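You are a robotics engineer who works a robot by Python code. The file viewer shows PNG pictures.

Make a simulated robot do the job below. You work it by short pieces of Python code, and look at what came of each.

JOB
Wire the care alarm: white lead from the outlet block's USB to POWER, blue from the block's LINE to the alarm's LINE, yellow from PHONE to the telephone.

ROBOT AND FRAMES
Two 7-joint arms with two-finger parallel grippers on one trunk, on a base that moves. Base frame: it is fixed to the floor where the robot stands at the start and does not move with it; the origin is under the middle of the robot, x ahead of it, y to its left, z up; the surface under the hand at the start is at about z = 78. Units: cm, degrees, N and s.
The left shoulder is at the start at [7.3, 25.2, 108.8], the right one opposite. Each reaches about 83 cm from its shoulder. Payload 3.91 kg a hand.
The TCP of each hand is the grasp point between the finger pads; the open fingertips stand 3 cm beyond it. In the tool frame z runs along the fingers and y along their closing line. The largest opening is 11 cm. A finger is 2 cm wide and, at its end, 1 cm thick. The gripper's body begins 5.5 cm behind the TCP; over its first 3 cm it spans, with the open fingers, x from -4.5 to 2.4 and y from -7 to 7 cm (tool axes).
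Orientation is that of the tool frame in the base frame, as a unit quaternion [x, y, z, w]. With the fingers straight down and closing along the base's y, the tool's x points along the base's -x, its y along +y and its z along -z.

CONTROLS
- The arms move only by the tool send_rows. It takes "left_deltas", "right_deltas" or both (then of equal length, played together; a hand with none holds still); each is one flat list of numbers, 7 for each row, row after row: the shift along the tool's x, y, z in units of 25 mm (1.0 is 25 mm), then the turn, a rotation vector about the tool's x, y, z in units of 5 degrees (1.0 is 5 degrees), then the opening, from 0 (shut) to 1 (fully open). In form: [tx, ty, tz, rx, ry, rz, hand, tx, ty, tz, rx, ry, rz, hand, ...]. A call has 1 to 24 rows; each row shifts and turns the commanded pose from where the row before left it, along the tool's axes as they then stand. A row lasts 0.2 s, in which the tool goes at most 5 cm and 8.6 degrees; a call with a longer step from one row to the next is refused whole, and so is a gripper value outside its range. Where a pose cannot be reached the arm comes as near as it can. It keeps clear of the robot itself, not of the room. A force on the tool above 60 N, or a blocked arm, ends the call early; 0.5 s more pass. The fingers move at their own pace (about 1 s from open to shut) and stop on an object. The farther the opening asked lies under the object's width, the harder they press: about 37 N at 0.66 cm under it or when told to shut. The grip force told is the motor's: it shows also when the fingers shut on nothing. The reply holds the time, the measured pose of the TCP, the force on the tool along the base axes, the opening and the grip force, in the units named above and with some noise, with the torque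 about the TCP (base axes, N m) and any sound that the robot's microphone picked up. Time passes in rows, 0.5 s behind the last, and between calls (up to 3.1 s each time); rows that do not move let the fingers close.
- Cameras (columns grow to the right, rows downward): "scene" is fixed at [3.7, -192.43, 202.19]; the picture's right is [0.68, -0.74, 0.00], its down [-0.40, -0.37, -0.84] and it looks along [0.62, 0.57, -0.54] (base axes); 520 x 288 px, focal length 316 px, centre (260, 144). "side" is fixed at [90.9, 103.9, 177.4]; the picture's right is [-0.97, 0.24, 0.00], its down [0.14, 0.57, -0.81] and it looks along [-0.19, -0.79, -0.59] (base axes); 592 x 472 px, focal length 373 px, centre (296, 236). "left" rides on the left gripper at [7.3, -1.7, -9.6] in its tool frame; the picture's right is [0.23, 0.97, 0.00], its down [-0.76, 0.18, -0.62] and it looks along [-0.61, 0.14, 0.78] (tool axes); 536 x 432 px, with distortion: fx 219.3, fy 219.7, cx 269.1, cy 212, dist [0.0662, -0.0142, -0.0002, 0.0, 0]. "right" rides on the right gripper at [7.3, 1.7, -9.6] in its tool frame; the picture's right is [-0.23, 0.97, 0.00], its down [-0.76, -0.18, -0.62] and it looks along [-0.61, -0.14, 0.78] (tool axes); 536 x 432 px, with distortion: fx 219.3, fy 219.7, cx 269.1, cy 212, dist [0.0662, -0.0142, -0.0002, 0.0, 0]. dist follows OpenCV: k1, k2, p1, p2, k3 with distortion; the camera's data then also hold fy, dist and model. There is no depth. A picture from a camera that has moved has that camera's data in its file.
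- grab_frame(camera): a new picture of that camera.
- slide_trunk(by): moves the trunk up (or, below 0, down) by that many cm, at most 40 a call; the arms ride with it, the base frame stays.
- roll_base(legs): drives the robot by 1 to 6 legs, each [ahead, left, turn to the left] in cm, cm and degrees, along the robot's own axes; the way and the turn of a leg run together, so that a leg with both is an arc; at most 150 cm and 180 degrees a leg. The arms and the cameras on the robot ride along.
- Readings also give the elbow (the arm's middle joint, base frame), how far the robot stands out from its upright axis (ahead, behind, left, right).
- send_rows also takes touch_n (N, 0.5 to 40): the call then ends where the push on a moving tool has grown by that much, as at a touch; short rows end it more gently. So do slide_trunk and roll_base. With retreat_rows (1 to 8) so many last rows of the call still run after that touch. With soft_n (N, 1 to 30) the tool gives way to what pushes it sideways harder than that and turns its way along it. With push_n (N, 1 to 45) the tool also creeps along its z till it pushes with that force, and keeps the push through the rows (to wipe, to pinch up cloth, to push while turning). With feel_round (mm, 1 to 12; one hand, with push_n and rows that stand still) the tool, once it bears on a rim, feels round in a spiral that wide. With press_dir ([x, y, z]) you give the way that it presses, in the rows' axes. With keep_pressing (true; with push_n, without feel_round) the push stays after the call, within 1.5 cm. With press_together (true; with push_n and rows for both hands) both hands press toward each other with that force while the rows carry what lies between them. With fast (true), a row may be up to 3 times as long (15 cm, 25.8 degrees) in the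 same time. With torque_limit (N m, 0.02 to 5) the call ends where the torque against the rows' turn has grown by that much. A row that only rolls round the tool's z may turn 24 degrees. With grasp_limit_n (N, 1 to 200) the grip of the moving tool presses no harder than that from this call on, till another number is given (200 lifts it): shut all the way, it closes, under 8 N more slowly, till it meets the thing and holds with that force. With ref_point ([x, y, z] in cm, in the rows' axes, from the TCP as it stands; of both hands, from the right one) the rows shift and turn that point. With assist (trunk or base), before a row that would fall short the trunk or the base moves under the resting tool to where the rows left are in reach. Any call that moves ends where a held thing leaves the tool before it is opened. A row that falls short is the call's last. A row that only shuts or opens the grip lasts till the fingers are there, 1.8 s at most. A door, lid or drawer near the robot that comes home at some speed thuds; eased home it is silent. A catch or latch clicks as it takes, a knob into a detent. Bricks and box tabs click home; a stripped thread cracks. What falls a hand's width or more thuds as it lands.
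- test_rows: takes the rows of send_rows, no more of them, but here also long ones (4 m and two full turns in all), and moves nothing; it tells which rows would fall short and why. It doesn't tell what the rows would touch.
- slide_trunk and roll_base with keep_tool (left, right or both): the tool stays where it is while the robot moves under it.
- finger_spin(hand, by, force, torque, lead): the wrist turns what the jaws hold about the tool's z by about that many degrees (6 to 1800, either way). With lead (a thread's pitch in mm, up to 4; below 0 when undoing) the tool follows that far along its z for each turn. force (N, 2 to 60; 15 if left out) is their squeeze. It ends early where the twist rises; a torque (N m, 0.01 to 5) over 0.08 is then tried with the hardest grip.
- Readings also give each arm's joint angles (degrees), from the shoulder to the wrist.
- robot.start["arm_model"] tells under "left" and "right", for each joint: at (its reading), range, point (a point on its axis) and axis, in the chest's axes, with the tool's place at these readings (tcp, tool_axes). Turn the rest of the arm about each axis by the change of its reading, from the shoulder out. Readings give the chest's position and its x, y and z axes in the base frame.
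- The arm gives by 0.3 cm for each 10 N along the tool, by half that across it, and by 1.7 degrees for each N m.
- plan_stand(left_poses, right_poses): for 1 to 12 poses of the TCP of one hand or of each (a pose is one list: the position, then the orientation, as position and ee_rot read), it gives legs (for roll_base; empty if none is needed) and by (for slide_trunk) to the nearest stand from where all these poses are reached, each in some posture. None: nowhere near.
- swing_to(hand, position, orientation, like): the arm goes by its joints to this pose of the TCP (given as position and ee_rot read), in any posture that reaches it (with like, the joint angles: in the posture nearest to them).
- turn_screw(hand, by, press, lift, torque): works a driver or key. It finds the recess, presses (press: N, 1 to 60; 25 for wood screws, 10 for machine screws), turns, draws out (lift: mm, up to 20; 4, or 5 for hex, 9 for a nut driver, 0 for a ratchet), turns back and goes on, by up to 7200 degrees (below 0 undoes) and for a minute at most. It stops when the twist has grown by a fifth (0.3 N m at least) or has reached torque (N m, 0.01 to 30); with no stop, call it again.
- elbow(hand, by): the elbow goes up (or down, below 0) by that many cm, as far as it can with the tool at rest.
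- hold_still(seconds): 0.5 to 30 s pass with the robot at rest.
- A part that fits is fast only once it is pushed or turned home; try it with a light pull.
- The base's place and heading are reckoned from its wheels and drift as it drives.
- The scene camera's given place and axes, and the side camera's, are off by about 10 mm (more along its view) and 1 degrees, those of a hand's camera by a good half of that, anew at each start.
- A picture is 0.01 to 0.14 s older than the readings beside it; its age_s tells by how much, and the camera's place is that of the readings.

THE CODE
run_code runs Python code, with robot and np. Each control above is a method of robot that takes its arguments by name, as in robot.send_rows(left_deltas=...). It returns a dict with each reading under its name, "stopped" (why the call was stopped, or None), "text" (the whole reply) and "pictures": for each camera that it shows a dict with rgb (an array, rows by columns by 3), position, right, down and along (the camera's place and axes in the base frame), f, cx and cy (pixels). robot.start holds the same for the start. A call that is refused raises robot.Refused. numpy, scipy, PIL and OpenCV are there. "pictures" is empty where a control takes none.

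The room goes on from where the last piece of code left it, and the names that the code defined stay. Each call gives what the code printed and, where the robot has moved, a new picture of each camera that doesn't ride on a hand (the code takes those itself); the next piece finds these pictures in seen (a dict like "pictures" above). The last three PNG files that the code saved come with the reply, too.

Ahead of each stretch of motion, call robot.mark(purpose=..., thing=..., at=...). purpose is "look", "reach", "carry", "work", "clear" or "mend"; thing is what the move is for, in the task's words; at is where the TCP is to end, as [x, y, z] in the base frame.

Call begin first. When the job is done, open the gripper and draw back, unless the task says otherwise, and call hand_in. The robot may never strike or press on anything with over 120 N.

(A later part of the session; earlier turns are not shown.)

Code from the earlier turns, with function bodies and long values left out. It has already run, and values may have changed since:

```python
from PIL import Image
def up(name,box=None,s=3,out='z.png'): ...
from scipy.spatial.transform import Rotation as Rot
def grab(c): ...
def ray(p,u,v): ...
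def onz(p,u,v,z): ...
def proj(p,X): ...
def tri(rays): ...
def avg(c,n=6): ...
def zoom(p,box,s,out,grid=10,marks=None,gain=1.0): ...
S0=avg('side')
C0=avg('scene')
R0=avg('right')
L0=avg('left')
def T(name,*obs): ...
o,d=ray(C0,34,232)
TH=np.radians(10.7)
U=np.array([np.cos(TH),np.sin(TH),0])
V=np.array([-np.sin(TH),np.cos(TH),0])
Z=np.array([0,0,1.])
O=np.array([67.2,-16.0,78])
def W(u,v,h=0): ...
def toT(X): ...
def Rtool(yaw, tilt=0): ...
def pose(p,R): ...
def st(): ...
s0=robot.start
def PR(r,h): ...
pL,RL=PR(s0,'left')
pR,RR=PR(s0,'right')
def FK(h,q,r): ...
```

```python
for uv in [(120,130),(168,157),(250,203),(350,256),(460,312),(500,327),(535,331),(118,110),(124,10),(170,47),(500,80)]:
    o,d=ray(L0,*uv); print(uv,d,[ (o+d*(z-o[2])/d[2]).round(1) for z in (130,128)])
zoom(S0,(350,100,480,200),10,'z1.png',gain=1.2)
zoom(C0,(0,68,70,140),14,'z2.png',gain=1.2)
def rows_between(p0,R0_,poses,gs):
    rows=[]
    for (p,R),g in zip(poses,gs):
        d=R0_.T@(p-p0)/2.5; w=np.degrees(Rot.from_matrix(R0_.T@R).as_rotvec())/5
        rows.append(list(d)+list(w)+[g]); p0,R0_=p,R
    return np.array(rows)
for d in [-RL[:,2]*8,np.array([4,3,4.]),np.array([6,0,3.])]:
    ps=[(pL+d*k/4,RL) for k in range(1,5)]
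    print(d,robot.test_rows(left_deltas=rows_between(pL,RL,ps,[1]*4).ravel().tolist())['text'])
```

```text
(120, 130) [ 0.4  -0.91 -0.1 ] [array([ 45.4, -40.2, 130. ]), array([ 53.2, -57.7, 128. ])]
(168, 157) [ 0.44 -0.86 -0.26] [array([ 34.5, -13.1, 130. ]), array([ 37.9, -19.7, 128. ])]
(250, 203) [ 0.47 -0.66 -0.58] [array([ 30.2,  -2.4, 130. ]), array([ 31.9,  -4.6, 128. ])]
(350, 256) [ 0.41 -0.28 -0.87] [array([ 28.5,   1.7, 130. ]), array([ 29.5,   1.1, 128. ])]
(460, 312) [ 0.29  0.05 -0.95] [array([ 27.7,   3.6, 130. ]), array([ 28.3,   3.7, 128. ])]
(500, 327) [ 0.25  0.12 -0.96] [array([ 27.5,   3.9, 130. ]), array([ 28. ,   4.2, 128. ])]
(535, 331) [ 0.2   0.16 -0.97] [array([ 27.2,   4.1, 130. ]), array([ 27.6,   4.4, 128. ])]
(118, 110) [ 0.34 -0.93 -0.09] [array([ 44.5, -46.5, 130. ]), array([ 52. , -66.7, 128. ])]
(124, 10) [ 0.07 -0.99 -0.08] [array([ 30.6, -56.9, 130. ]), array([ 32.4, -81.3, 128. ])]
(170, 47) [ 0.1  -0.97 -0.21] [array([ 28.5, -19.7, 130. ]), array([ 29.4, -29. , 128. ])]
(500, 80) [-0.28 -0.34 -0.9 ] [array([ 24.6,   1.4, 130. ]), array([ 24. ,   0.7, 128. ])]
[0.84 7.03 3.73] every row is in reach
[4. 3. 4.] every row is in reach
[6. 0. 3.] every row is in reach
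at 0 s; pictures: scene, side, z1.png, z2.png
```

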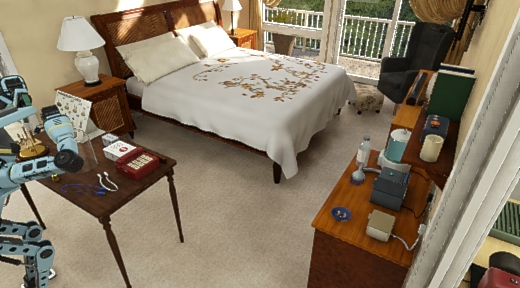

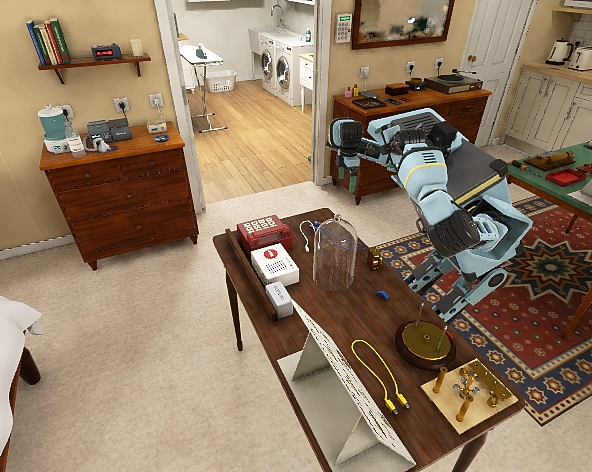

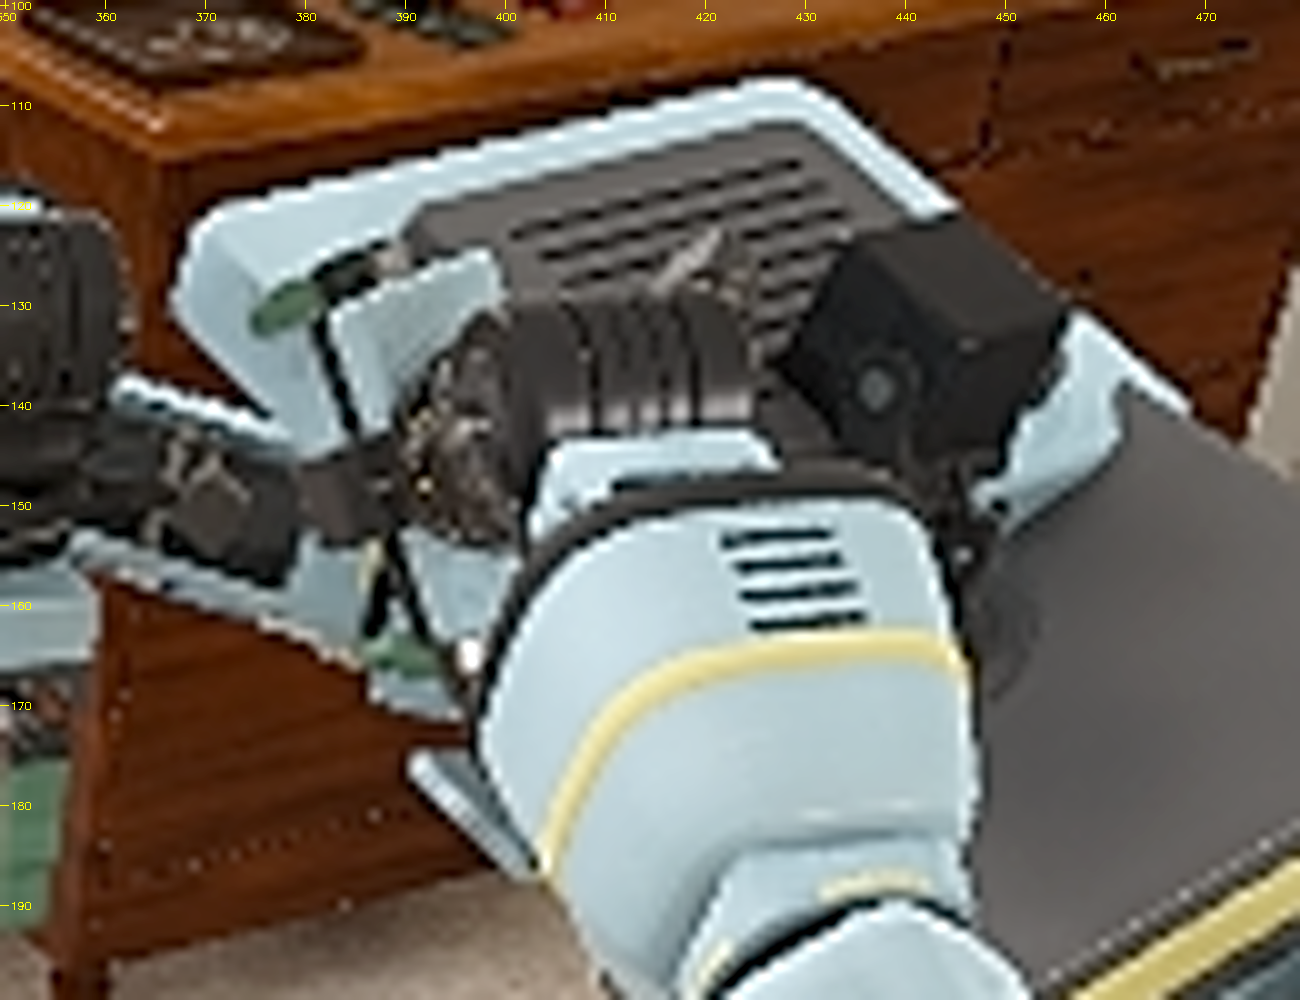

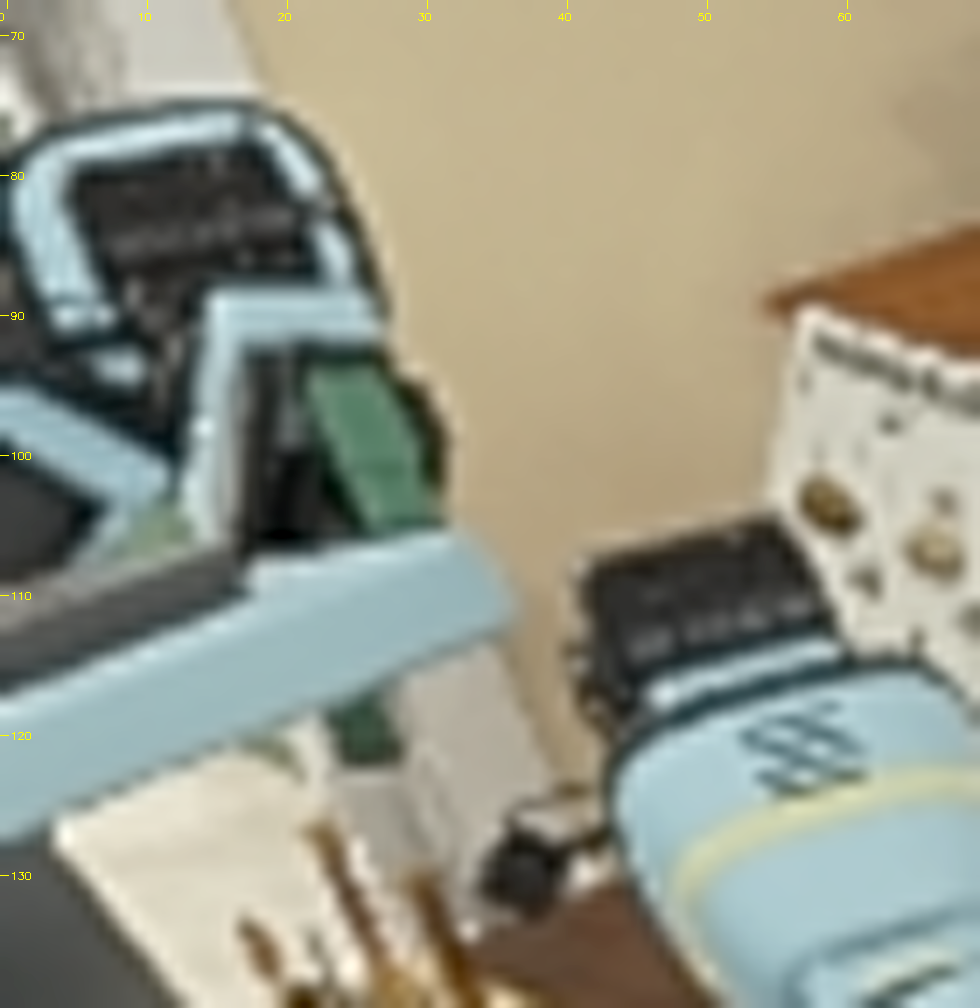

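```python
from scipy.interpolate import CubicSpline, PchipInterpolator
from scipy.spatial.transform import Slerp, RotationSpline
last=robot.start
LOG=[]
def cur(h): return PR(last,h)
GRIP={'left':1.0,'right':1.0}
def make_path(p0,R0_,wps,vmax=3.5,wmax=7.0,n=None,ease=True):
    P=np.array([p0]+[w[0] for w in wps]);Rs=Rot.from_matrix([R0_]+[w[1] for w in wps])
    seg=[max(np.linalg.norm(P[i+1]-P[i])/vmax,np.degrees((Rs[i].inv()*Rs[i+1]).magnitude())/wmax,1e-3) for i in range(len(P)-1)]
    t=np.r_[0,np.cumsum(seg)]
    fp=PchipInterpolator(t,P) if len(P)>2 else (lambda s:P[0]+np.outer(s/t[-1],P[1]-P[0]))
    fr=Slerp(t,Rs)
    if n is None: n=max(1,int(np.ceil(t[-1]+(1.2 if ease else 0))))
    w=np.ones(n)
    if ease and n>=3: w[0]=.5;w[-1]=.4
    s=np.cumsum(w)/w.sum()*t[-1]; s[-1]=t[-1]; s=np.minimum(s,t[-1])
    return [(p,R) for p,R in zip(fp(s),fr(s).as_matrix())]
def plan(h,wps,g=None,start=None,**k):
    p0,R0_=start if start is not None else cur(h)
    ps=make_path(p0,R0_,wps,**k)
    g=GRIP[h] if g is None else g
    gs=[g]*len(ps) if np.isscalar(g) else g(len(ps))
    return rows_between(p0,R0_,ps,gs)
def show(r,hs=('left','right')):
    print('t',r.get('time'),'stopped',r['stopped'])
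    for h in hs:
        p,R=PR(r,h)
        print(h,'p',p,'T',toT(p),'head %.1f'%np.degrees(np.arctan2(-R[0,1],R[1,1])),'z',R[:,2],'F',r[h+'_contact_force'],'op',r[h+'_opening'],'gf',r[h+'_gripper_force'],'\n   q',r[h+'_joint angles'],'elb',r[h+'_elbow'])
    extra=[l for l in r['text'].split('\n') if not l.startswith(('left_','right_','time','trunk travel','stands','chest','robot x'))]
    print(extra, r['robot x, y, heading'],r['chest position'])
def send(left=None,right=None,quiet=False,**k):
    global last
    a={}
    if left is not None: a['left_deltas']=np.array(left).ravel().tolist()
    if right is not None: a['right_deltas']=np.array(right).ravel().tolist()
    r=robot.send_rows(**a,**k); last=r; LOG.append(r)
    if left is not None: GRIP['left']=float(np.array(left)[-1,6])
    if right is not None: GRIP['right']=float(np.array(right)[-1,6])
    if not quiet: show(r,[h for h,x in (('left',left),('right',right)) if x is not None])
    return r
def test(left=None,right=None):
    a={}
    if left is not None: a['left_deltas']=np.array(left).ravel().tolist()
    if right is not None: a['right_deltas']=np.array(right).ravel().tolist()
    t=robot.test_rows(**a)['text']; print('TEST',len(left if left is not None else right),t); return t.startswith('every row')
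def mark(purpose,thing,at): robot.mark(purpose=purpose,thing=thing,at=[float(x) for x in at])
PICS={}
def snap(h,name,n=4):
    p=avg(h,n); p['tool']=PR(last,h); p['base']=last['robot x, y, heading']; p['hand']=h; PICS[name]=p; Image.fromarray(p['rgb']).save(name+'.png'); return p
Rk=Rtool(0,0)
P2=np.array([47,7,120.])
rows=plan('left',[(pL+[4,3,3.5],RL),(np.array([42,4,128.]),Slerp([0,1],Rot.from_matrix([RL,Rk]))(0.45).as_matrix()),(P2,Rk)])
if test(left=rows):
    mark('reach','glass dome that stands in front of POWER',P2)
    send(left=rows)
    p=snap('left','L1'); zoom(p,(0,0,536,432),2,'z1.png',grid=20,gain=1.2)
```

```text
TEST 12 every row is in reach
t 2.9 stopped None
left p [ 46.85   7.15 119.95] T [-15.7   26.53  41.95] head -0.1 z [-0.  0. -1.] F [-0.5, 0.8, 0.2] op 11.02 gf 0.0 
   q [152.4, 17.6, -81.5, 79.5, 118.4, -111.8, 69.8] elb [34.94, 32.46, 126.44]
["left joints allow a turn about the tool's z of: [240.0, -110.0]"] [0.21, -0.02, 0.0] [5.62, 0.07, 109.76]
at 3 s; pictures: scene, side, L1.png, z1.png
```

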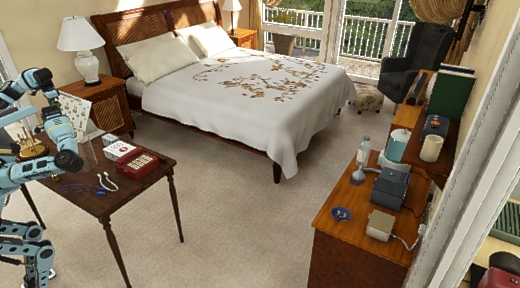

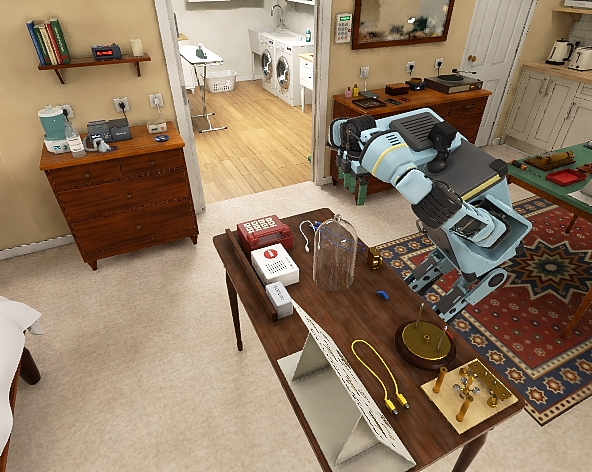

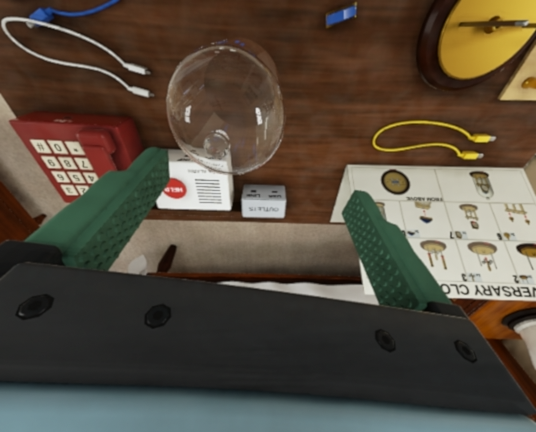

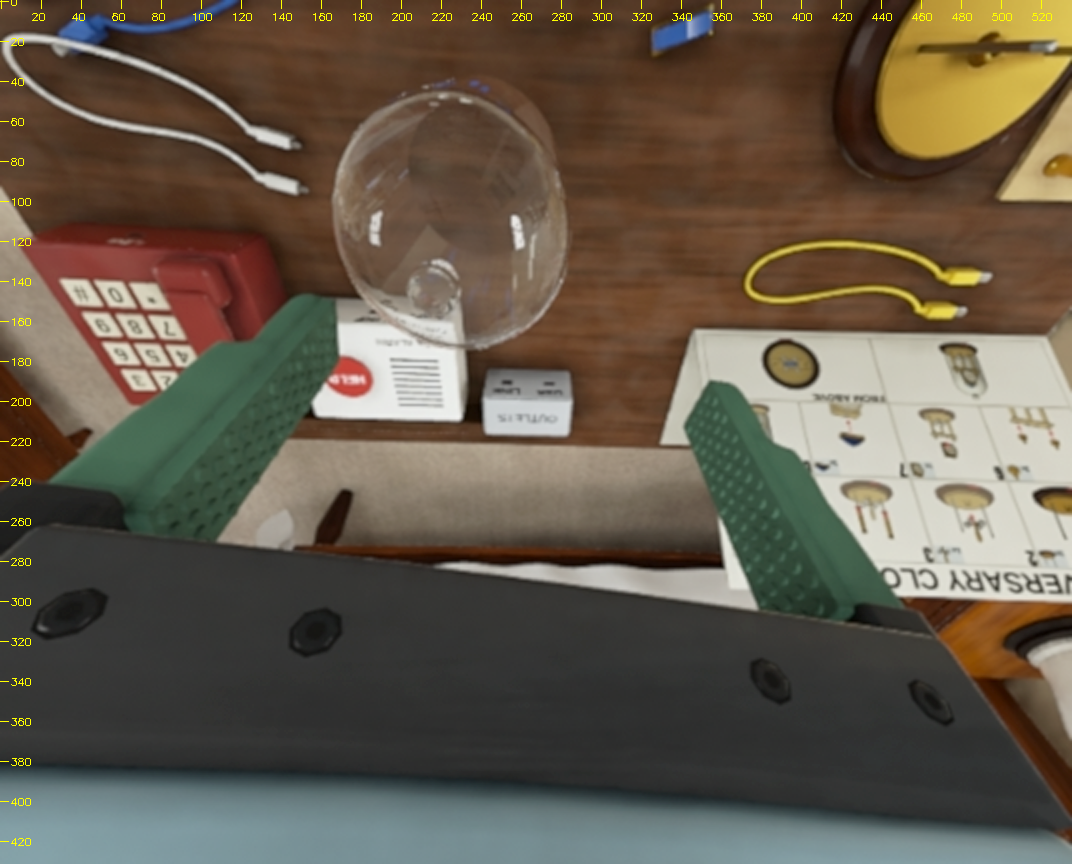

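```python
L1=PICS['L1']
zoom(L1,(150,30,310,230),6,'z1.png',gain=1.1)
zoom(L1,(360,105,510,175),9,'z2.png',gain=1.1)
zoom(L1,(0,0,170,130),8,'z3.png',gain=1.1)
T('knob',(L1,216,143),(S0,337,217))
T('wA',(L1,136,68),(R0,296,161))
T('wB',(L1,141,92),(R0,297,177.5))
```

```text
knob [ 50.51   1.54 106.1 ] [0.69 0.69]
wA [ 50.37 -16.63  81.09] [0.06 0.06]
wB [ 54.59 -16.95  79.74] [0.04 0.04]
at 3 s; pictures: z1.png, z2.png, z3.png
```

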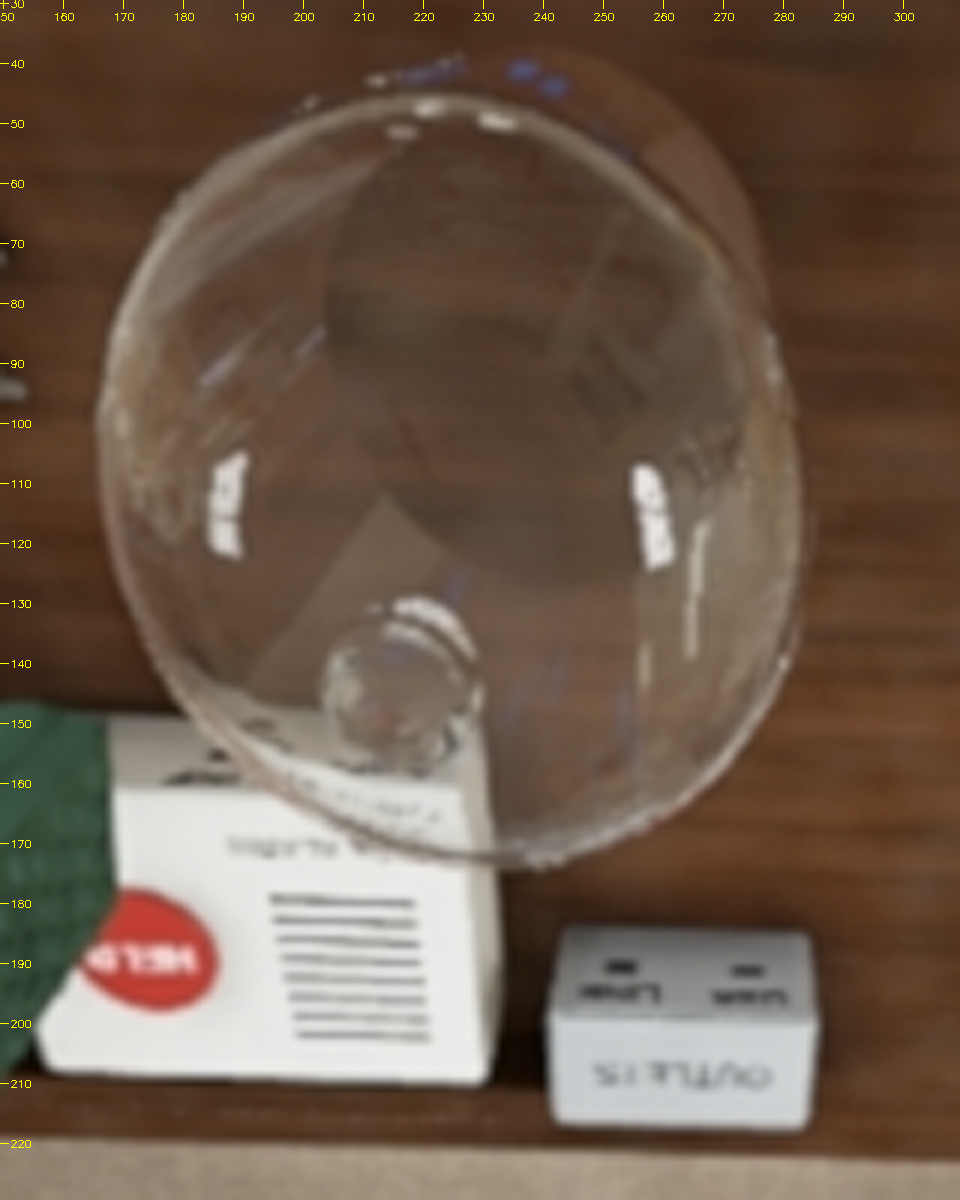

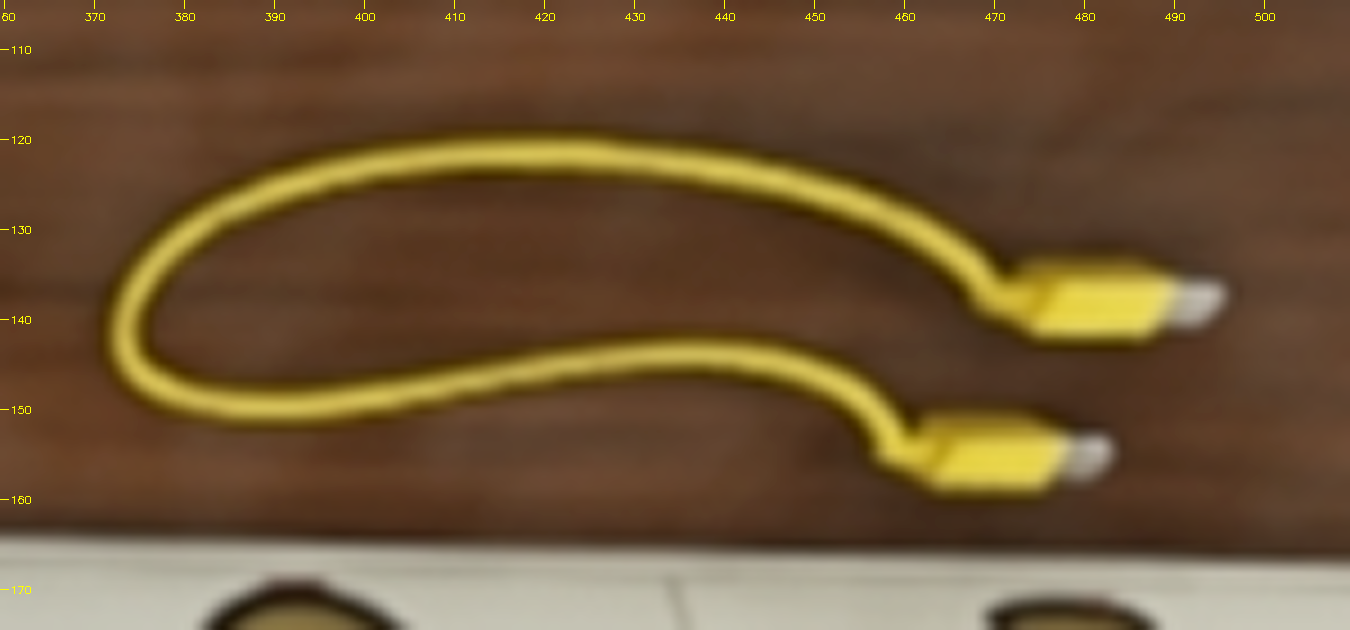

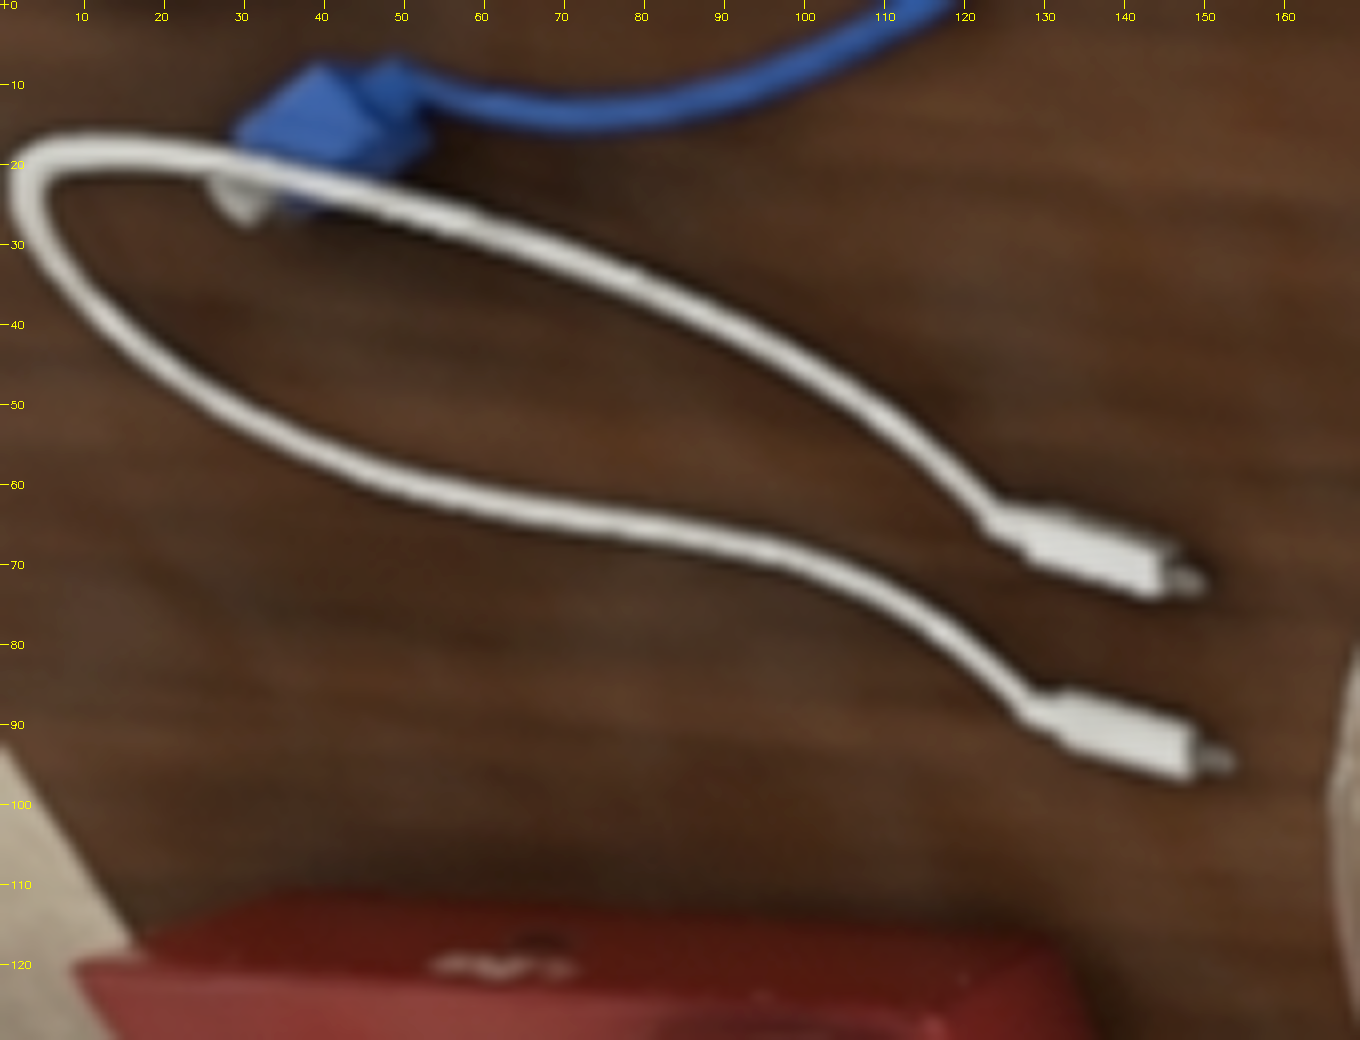

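```python
P3=np.array([50.3,1.8,113.5])
rows=plan('left',[(P3,Rk)],g=0.55,vmax=3)
if test(left=rows):
    send(left=rows)
    p=snap('left','L2'); zoom(p,(130,20,400,290),4,'z1.png',grid=10,gain=1.1)
```

```text
TEST 5 every row is in reach
t 4.3 stopped None
left p [ 50.77   1.65 113.51] T [-12.87  20.39  35.51] head -0.1 z [-0.  0. -1.] F [-0.1, 0.5, 0.7] op 6.03 gf 0.0 
   q [146.8, 9.8, -85.7, 73.8, 112.9, -105.1, 68.1] elb [37.01, 27.95, 123.6]
["left joints allow a turn about the tool's z of: [240.0, -120.0]"] [0.21, -0.02, 0.0] [5.61, 0.04, 109.75]
at 4 s; pictures: scene, side, L2.png, z1.png
```

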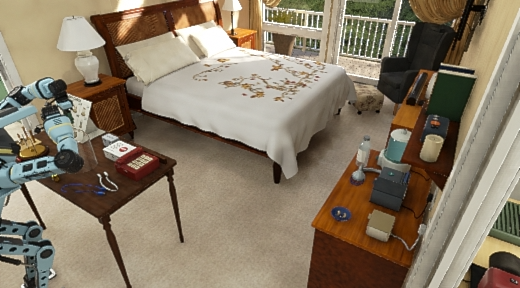

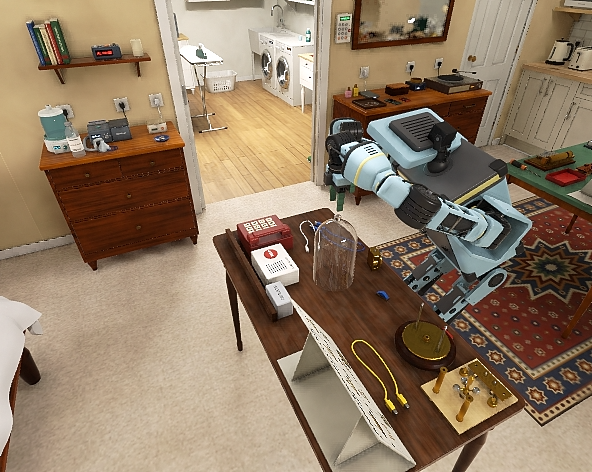

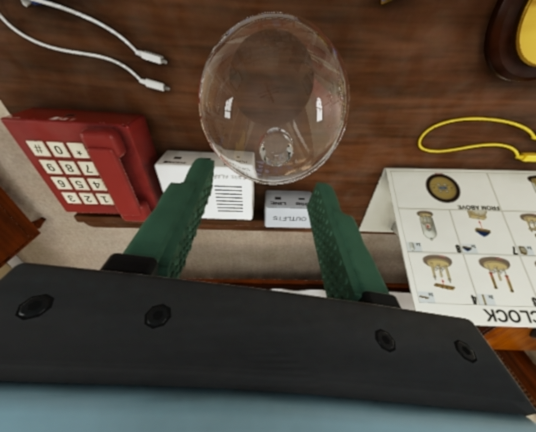

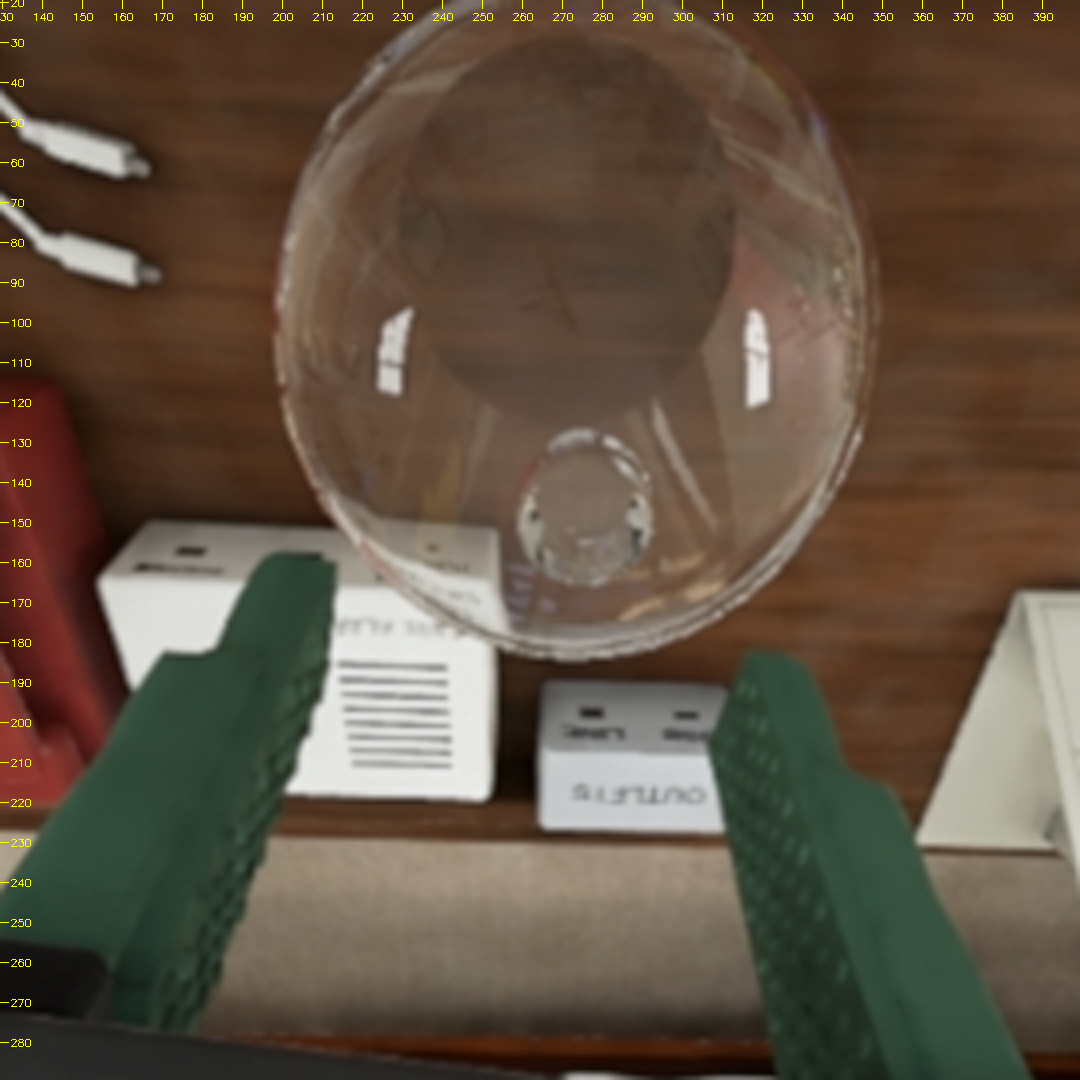

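```python
L2=PICS['L2']
for i in range(4):
    p=grab('left'); print(p['position'],np.array(p['along'])*100,p['age_s'])
print(L2['position'],L2['tool'][0]+L2['tool'][1]@[7.3,-1.7,-9.6])
print(L1['position'],L1['tool'][0]+L1['tool'][1]@[7.3,-1.7,-9.6])
print(last['text'])
zoom(L2,(245,115,305,180),14,'z1.png',gain=1.1,grid=5)
zoom(L1,(190,115,250,180),14,'z2.png',gain=1.1,grid=5)
T('knob',(L1,215,146),(L2,275.5,149))
T('knob',(L1,215,146),(L2,275.5,149),(S0,337,217))
for n,a,b in [('blkLINE',(252.7,190.5),(277.2,197.3)),('blkUSB',(273.7,191),(300.7,198)),('wAtip',(150,72.3),(166,61.5)),('wBtip',(153.5,94.5),(169,88))]: T(n,(L1,*a),(L2,*b))
```

```text
[ 43.44   0.03 123.19] [ 60.64  14.29 -78.22] 0.087
[ 43.44   0.03 123.19] [ 60.64  14.29 -78.22] 0.087
[ 43.44   0.03 123.19] [ 60.64  14.29 -78.22] 0.087
[ 43.44   0.03 123.19] [ 60.64  14.29 -78.22] 0.087
[ 43.44   0.03 123.19] [ 43.49  -0.05 123.12]
[ 39.69   5.48 129.55] [ 39.57   5.45 129.56]
time: 4.3
left_position: [50.77, 1.65, 113.51]
left_ee_rot: [0.001, 1.0, 0.001, -0.001]
left_contact_force: [-0.1, 0.5, 0.7]
left_ft_torque: [-0.01, -0.01, 0.01]
left_opening: 6.03
left_gripper_force: 0.0
left_joint angles: [146.8, 9.8, -85.7, 73.8, 112.9, -105.1, 68.1]
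left_elbow: [37.01, 27.95, 123.6]
right_position: [38.81, -18.95, 109.03]
right_ee_rot: [0.001, 1.0, 0.0, 0.0]
right_contact_force: [0.1, -0.8, -0.6]
right_ft_torque: [-0.04, -0.03, 0.02]
right_opening: 10.99
right_gripper_force: 0.1
right_joint angles: [129.0, 42.6, -62.1, 119.4, -66.4, 115.2, -96.3]
right_elbow: [33.4, -45.74, 113.69]
left joints allow a turn about the tool's z of: [240.0, -120.0]
trunk travel left (down, up): [-35.2, 16.3]
robot x, y, heading: [0.21, -0.02, 0.0]
stands out: [55.4, 30.6, 34.6, 53.3]
chest position: [5.61, 0.04, 109.75]
chest axes: [[0.86, 0.0, -0.5103], [0.0, 1.0, 0.0], [0.5103, 0.0, 0.86]]
knob [ 49.81   2.04 107.14] [0.02 0.02]
knob [ 50.51   1.83 106.34] [0.34 0.47 0.77]
blkLINE [70.92  8.44 81.72] [0.05 0.05]
blkUSB [69.97 13.79 81.55] [0.07 0.07]
wAtip [ 51.48 -16.19  76.57] [0.01 0.01]
wBtip [ 55.49 -16.04  76.35] [0.01 0.01]
at 4 s; pictures: z1.png, z2.png
```

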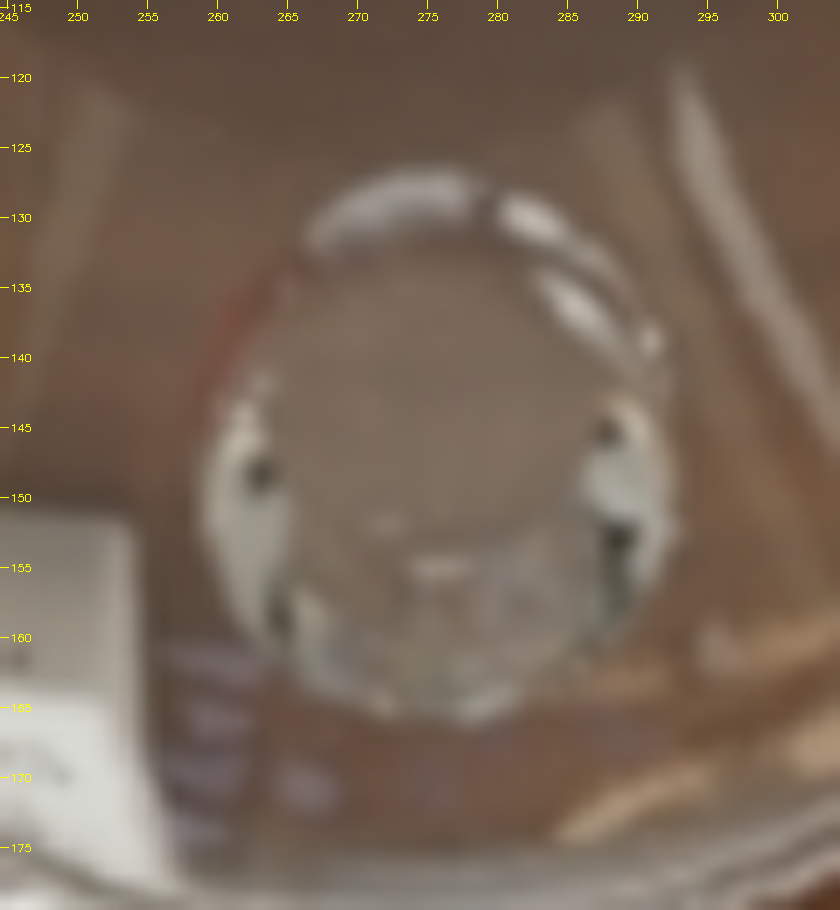

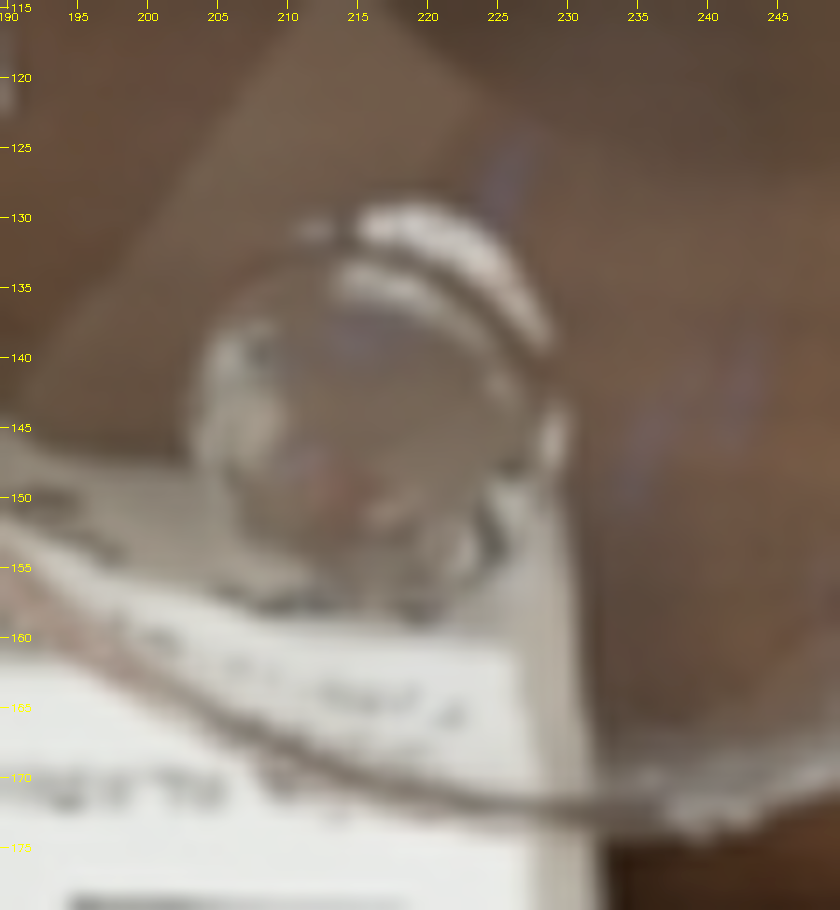

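```python
def tp(p,X): return p['tool'][0]+np.atleast_2d(X)@p['tool'][1].T
m=proj(L2,tp(L2,[[x,y,z] for y in (-3.015,3.015,-4.015,4.015) for x in (-1,1) for z in (3,0)]))
zoom(L2,(130,130,400,300),5,'z1.png',marks=m,gain=1.5)
R0['tool']=PR(robot.start,'right')
m=proj(R0,tp(R0,[[x,y,z] for y in (-5.5,5.5,-6.5,6.5) for x in (-1,1) for z in (3,0)]))
zoom(R0,(60,120,500,320),3,'z2.png',marks=m,gain=1.5)
```

```text
at 4 s; pictures: z1.png, z2.png
```

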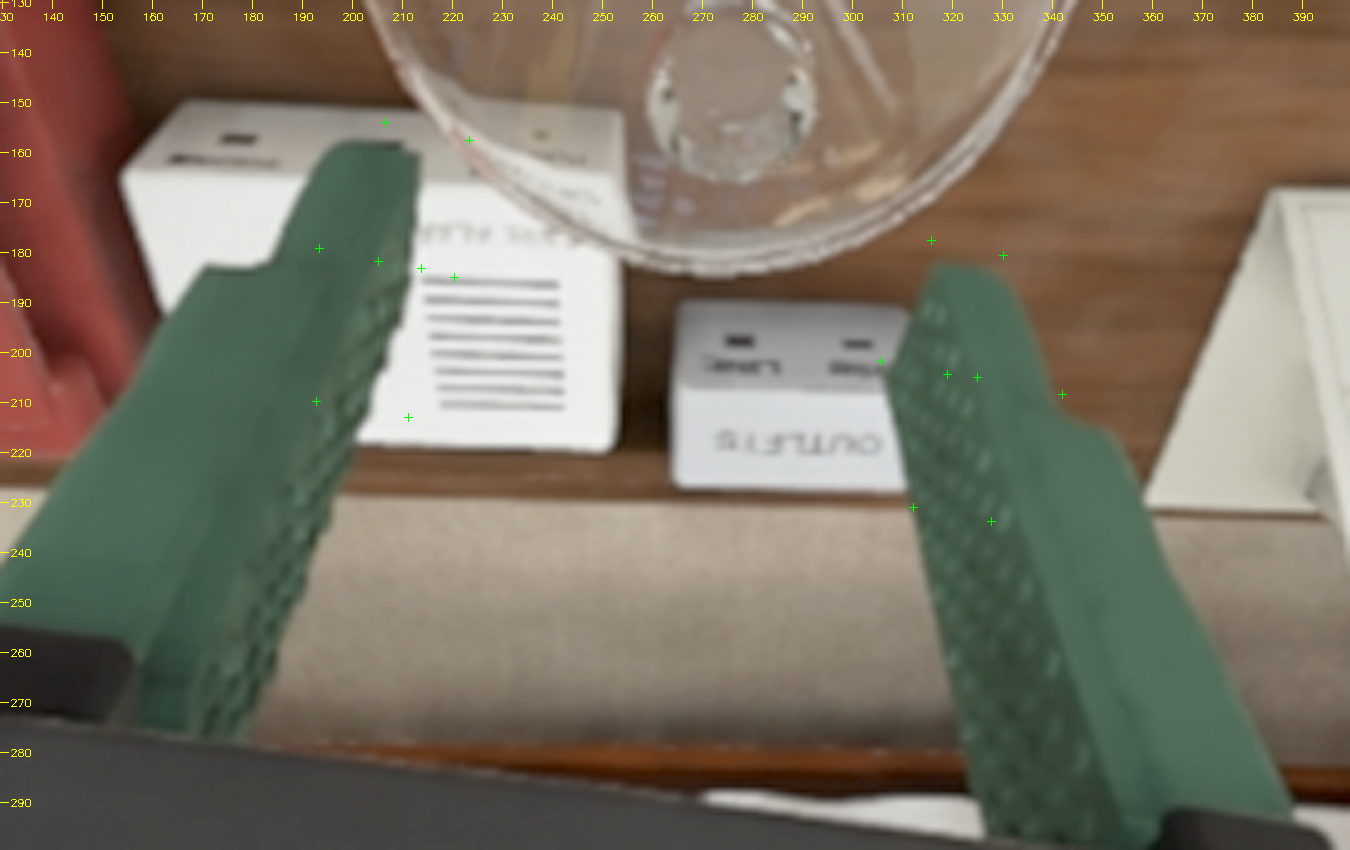

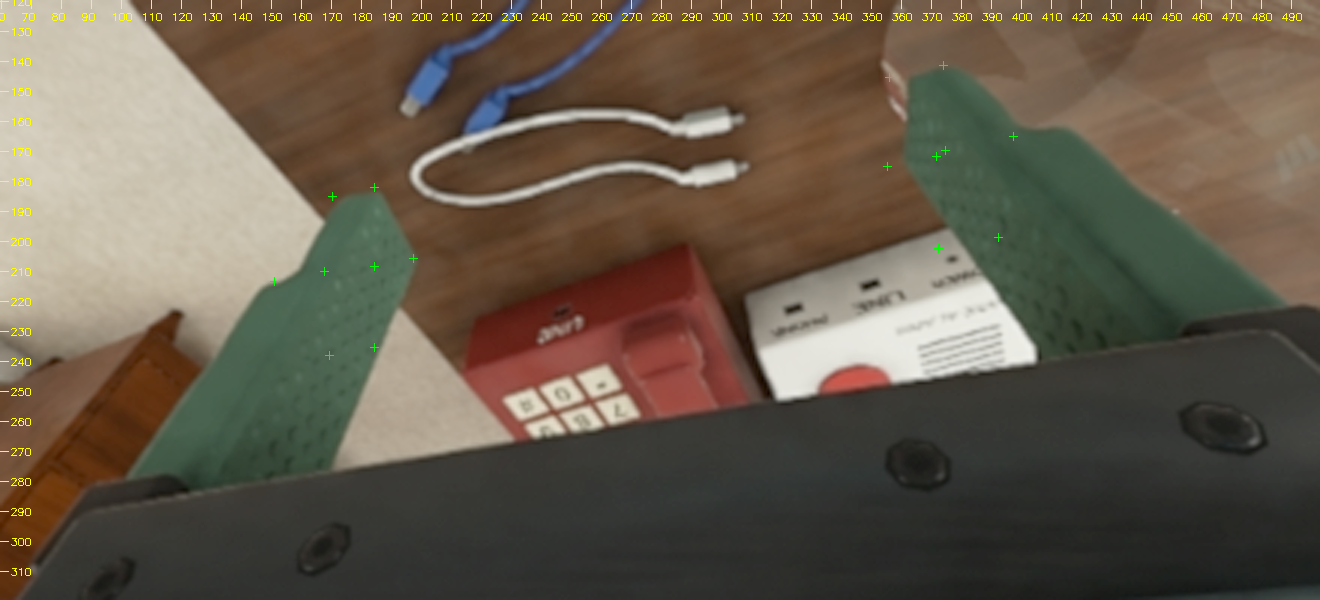

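```python
PK=np.array([49.9,2.3,108.5])
mark('reach','glass dome that stands in front of POWER',PK)
rows=plan('left',[(PK,Rk)],g=0.42,vmax=1.5)
r=send(left=rows,touch_n=4)
p=snap('left','L3',1); zoom(p,(180,100,360,260),6,'z1.png',grid=10,gain=1.2)
```

```text
t 6.8 stopped None
left p [ 49.67   2.32 108.52] T [-13.82  21.26  30.52] head -0.1 z [ 0.01 -0.   -1.  ] F [-0.1, 0.0, 0.6] op 4.67 gf 0.1 
   q [142.2, 13.8, -86.6, 84.1, 110.0, -100.0, 72.7] elb [37.97, 29.99, 120.95]
["left joints allow a turn about the tool's z of: [240.0, -110.0]"] [0.21, -0.02, 0.0] [5.6, 0.04, 109.75]
at 7 s; pictures: scene, side, L3.png, z1.png
```

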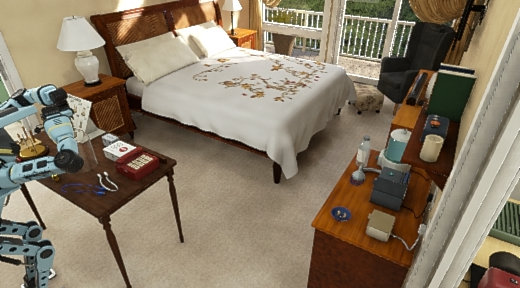

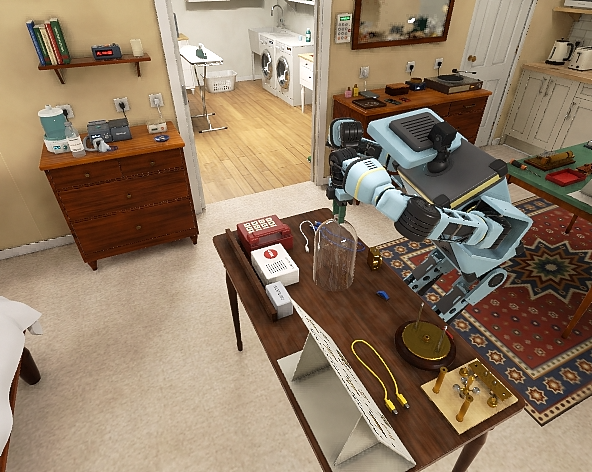

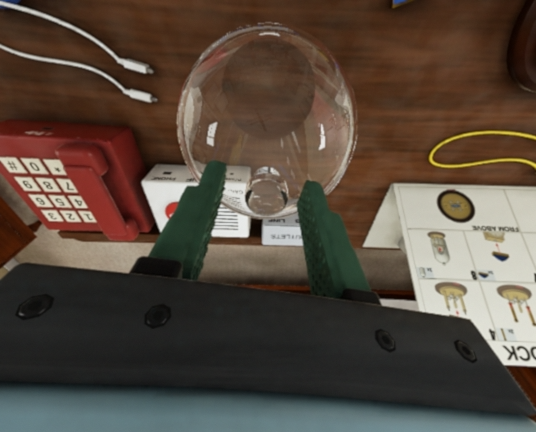

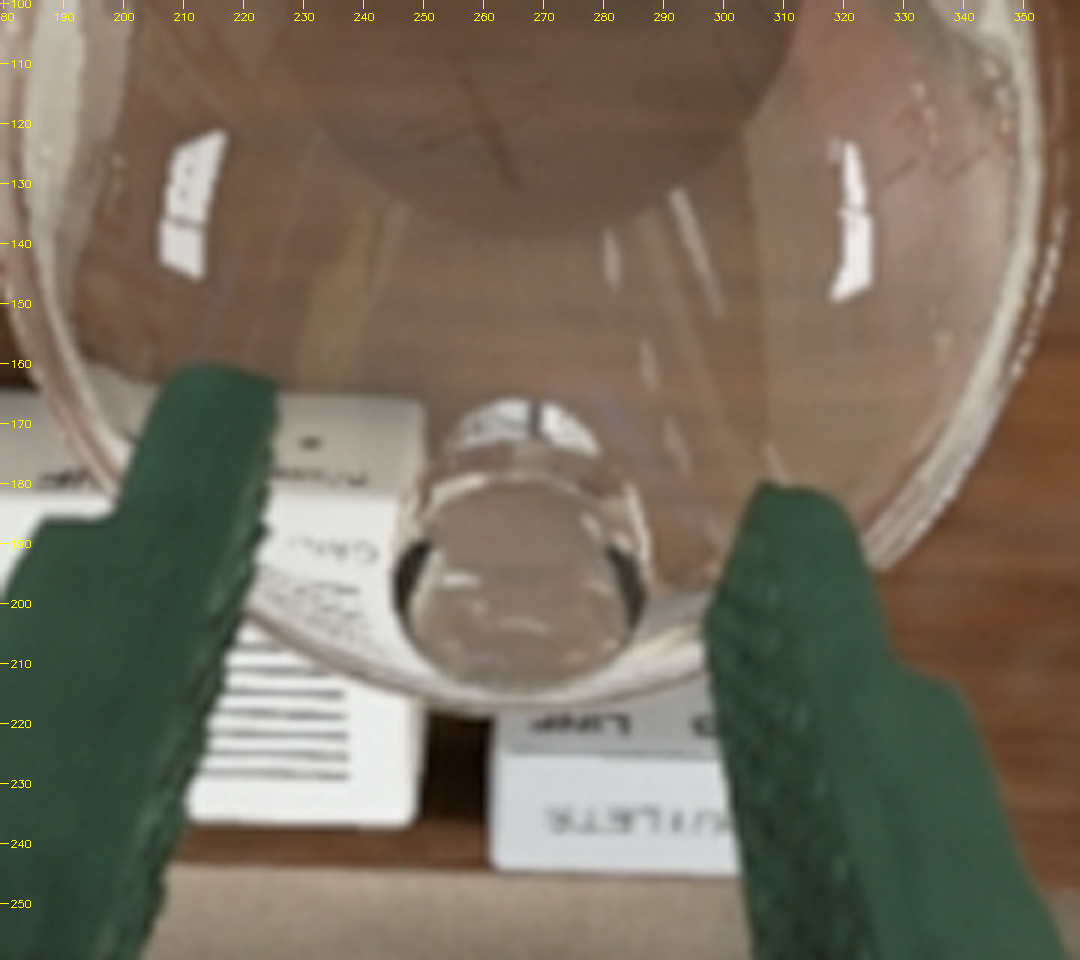

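```python
L3=PICS['L3']
T('knob',(L1,215,146),(L2,275.5,149),(L3,266,195))
T('knob',(L2,275.5,149),(L3,266,195))
CMD={'left':(np.array([49.6,2.3,108.53]),Rk.copy()),'right':PR(robot.start,'right')}
def integ(p,R,rows):
    for r in rows:
        p=p+R@(np.array(r[:3])*2.5); R=R@Rot.from_rotvec(np.radians(np.array(r[3:6])*5)).as_matrix()
    return p,R
def cur(h): return CMD[h]
_send0=send
def send(left=None,right=None,quiet=False,**k):
    r=_send0(left,right,quiet,**k)
    for h,x in (('left',left),('right',right)):
        if x is None: continue
        c=integ(*CMD[h],x); m=PR(r,h)
        if r['stopped'] or any(z in k for z in ('push_n','soft_n','feel_round')) or np.linalg.norm(c[0]-m[0])>0.8: CMD[h]=m; print('  cmd reset to measured; was',c[0])
        else: CMD[h]=c; print('  meas-cmd',m[0]-c[0],np.degrees(Rot.from_matrix(m[1]@c[1].T).as_rotvec()))
    return r
def griprow(g,n=1): return np.array([[0,0,0,0,0,0,g]]*n,float)
PK=np.array([49.8,2.6,108.5])
rows=np.vstack([plan('left',[(PK,Rk)],g=0.3,n=1),griprow(0)])
r=send(left=rows,grasp_limit_n=25)
```

```text
knob [ 49.73   2.06 107.36] [0.04 0.05 0.04]
knob [ 49.74   2.06 107.38] [0.04 0.04]
t 8.1 stopped None
left p [ 49.85   2.66 108.51] T [-13.58  21.56  30.51] head 0.5 z [ 0.01 -0.   -1.  ] F [0.3, -0.3, -0.3] op 2.55 gf 22.3 
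   q [142.9, 14.2, -87.8, 84.1, 110.6, -99.3, 72.4] elb [37.92, 30.24, 121.35]
["left joints allow a turn about the tool's z of: [240.0, -110.0]"] [0.21, -0.02, 0.0] [5.65, -0.08, 109.8]
  meas-cmd [0.05 0.06 0.01] [-0.11 -0.34  0.46]
at 8 s; pictures: scene, side
```

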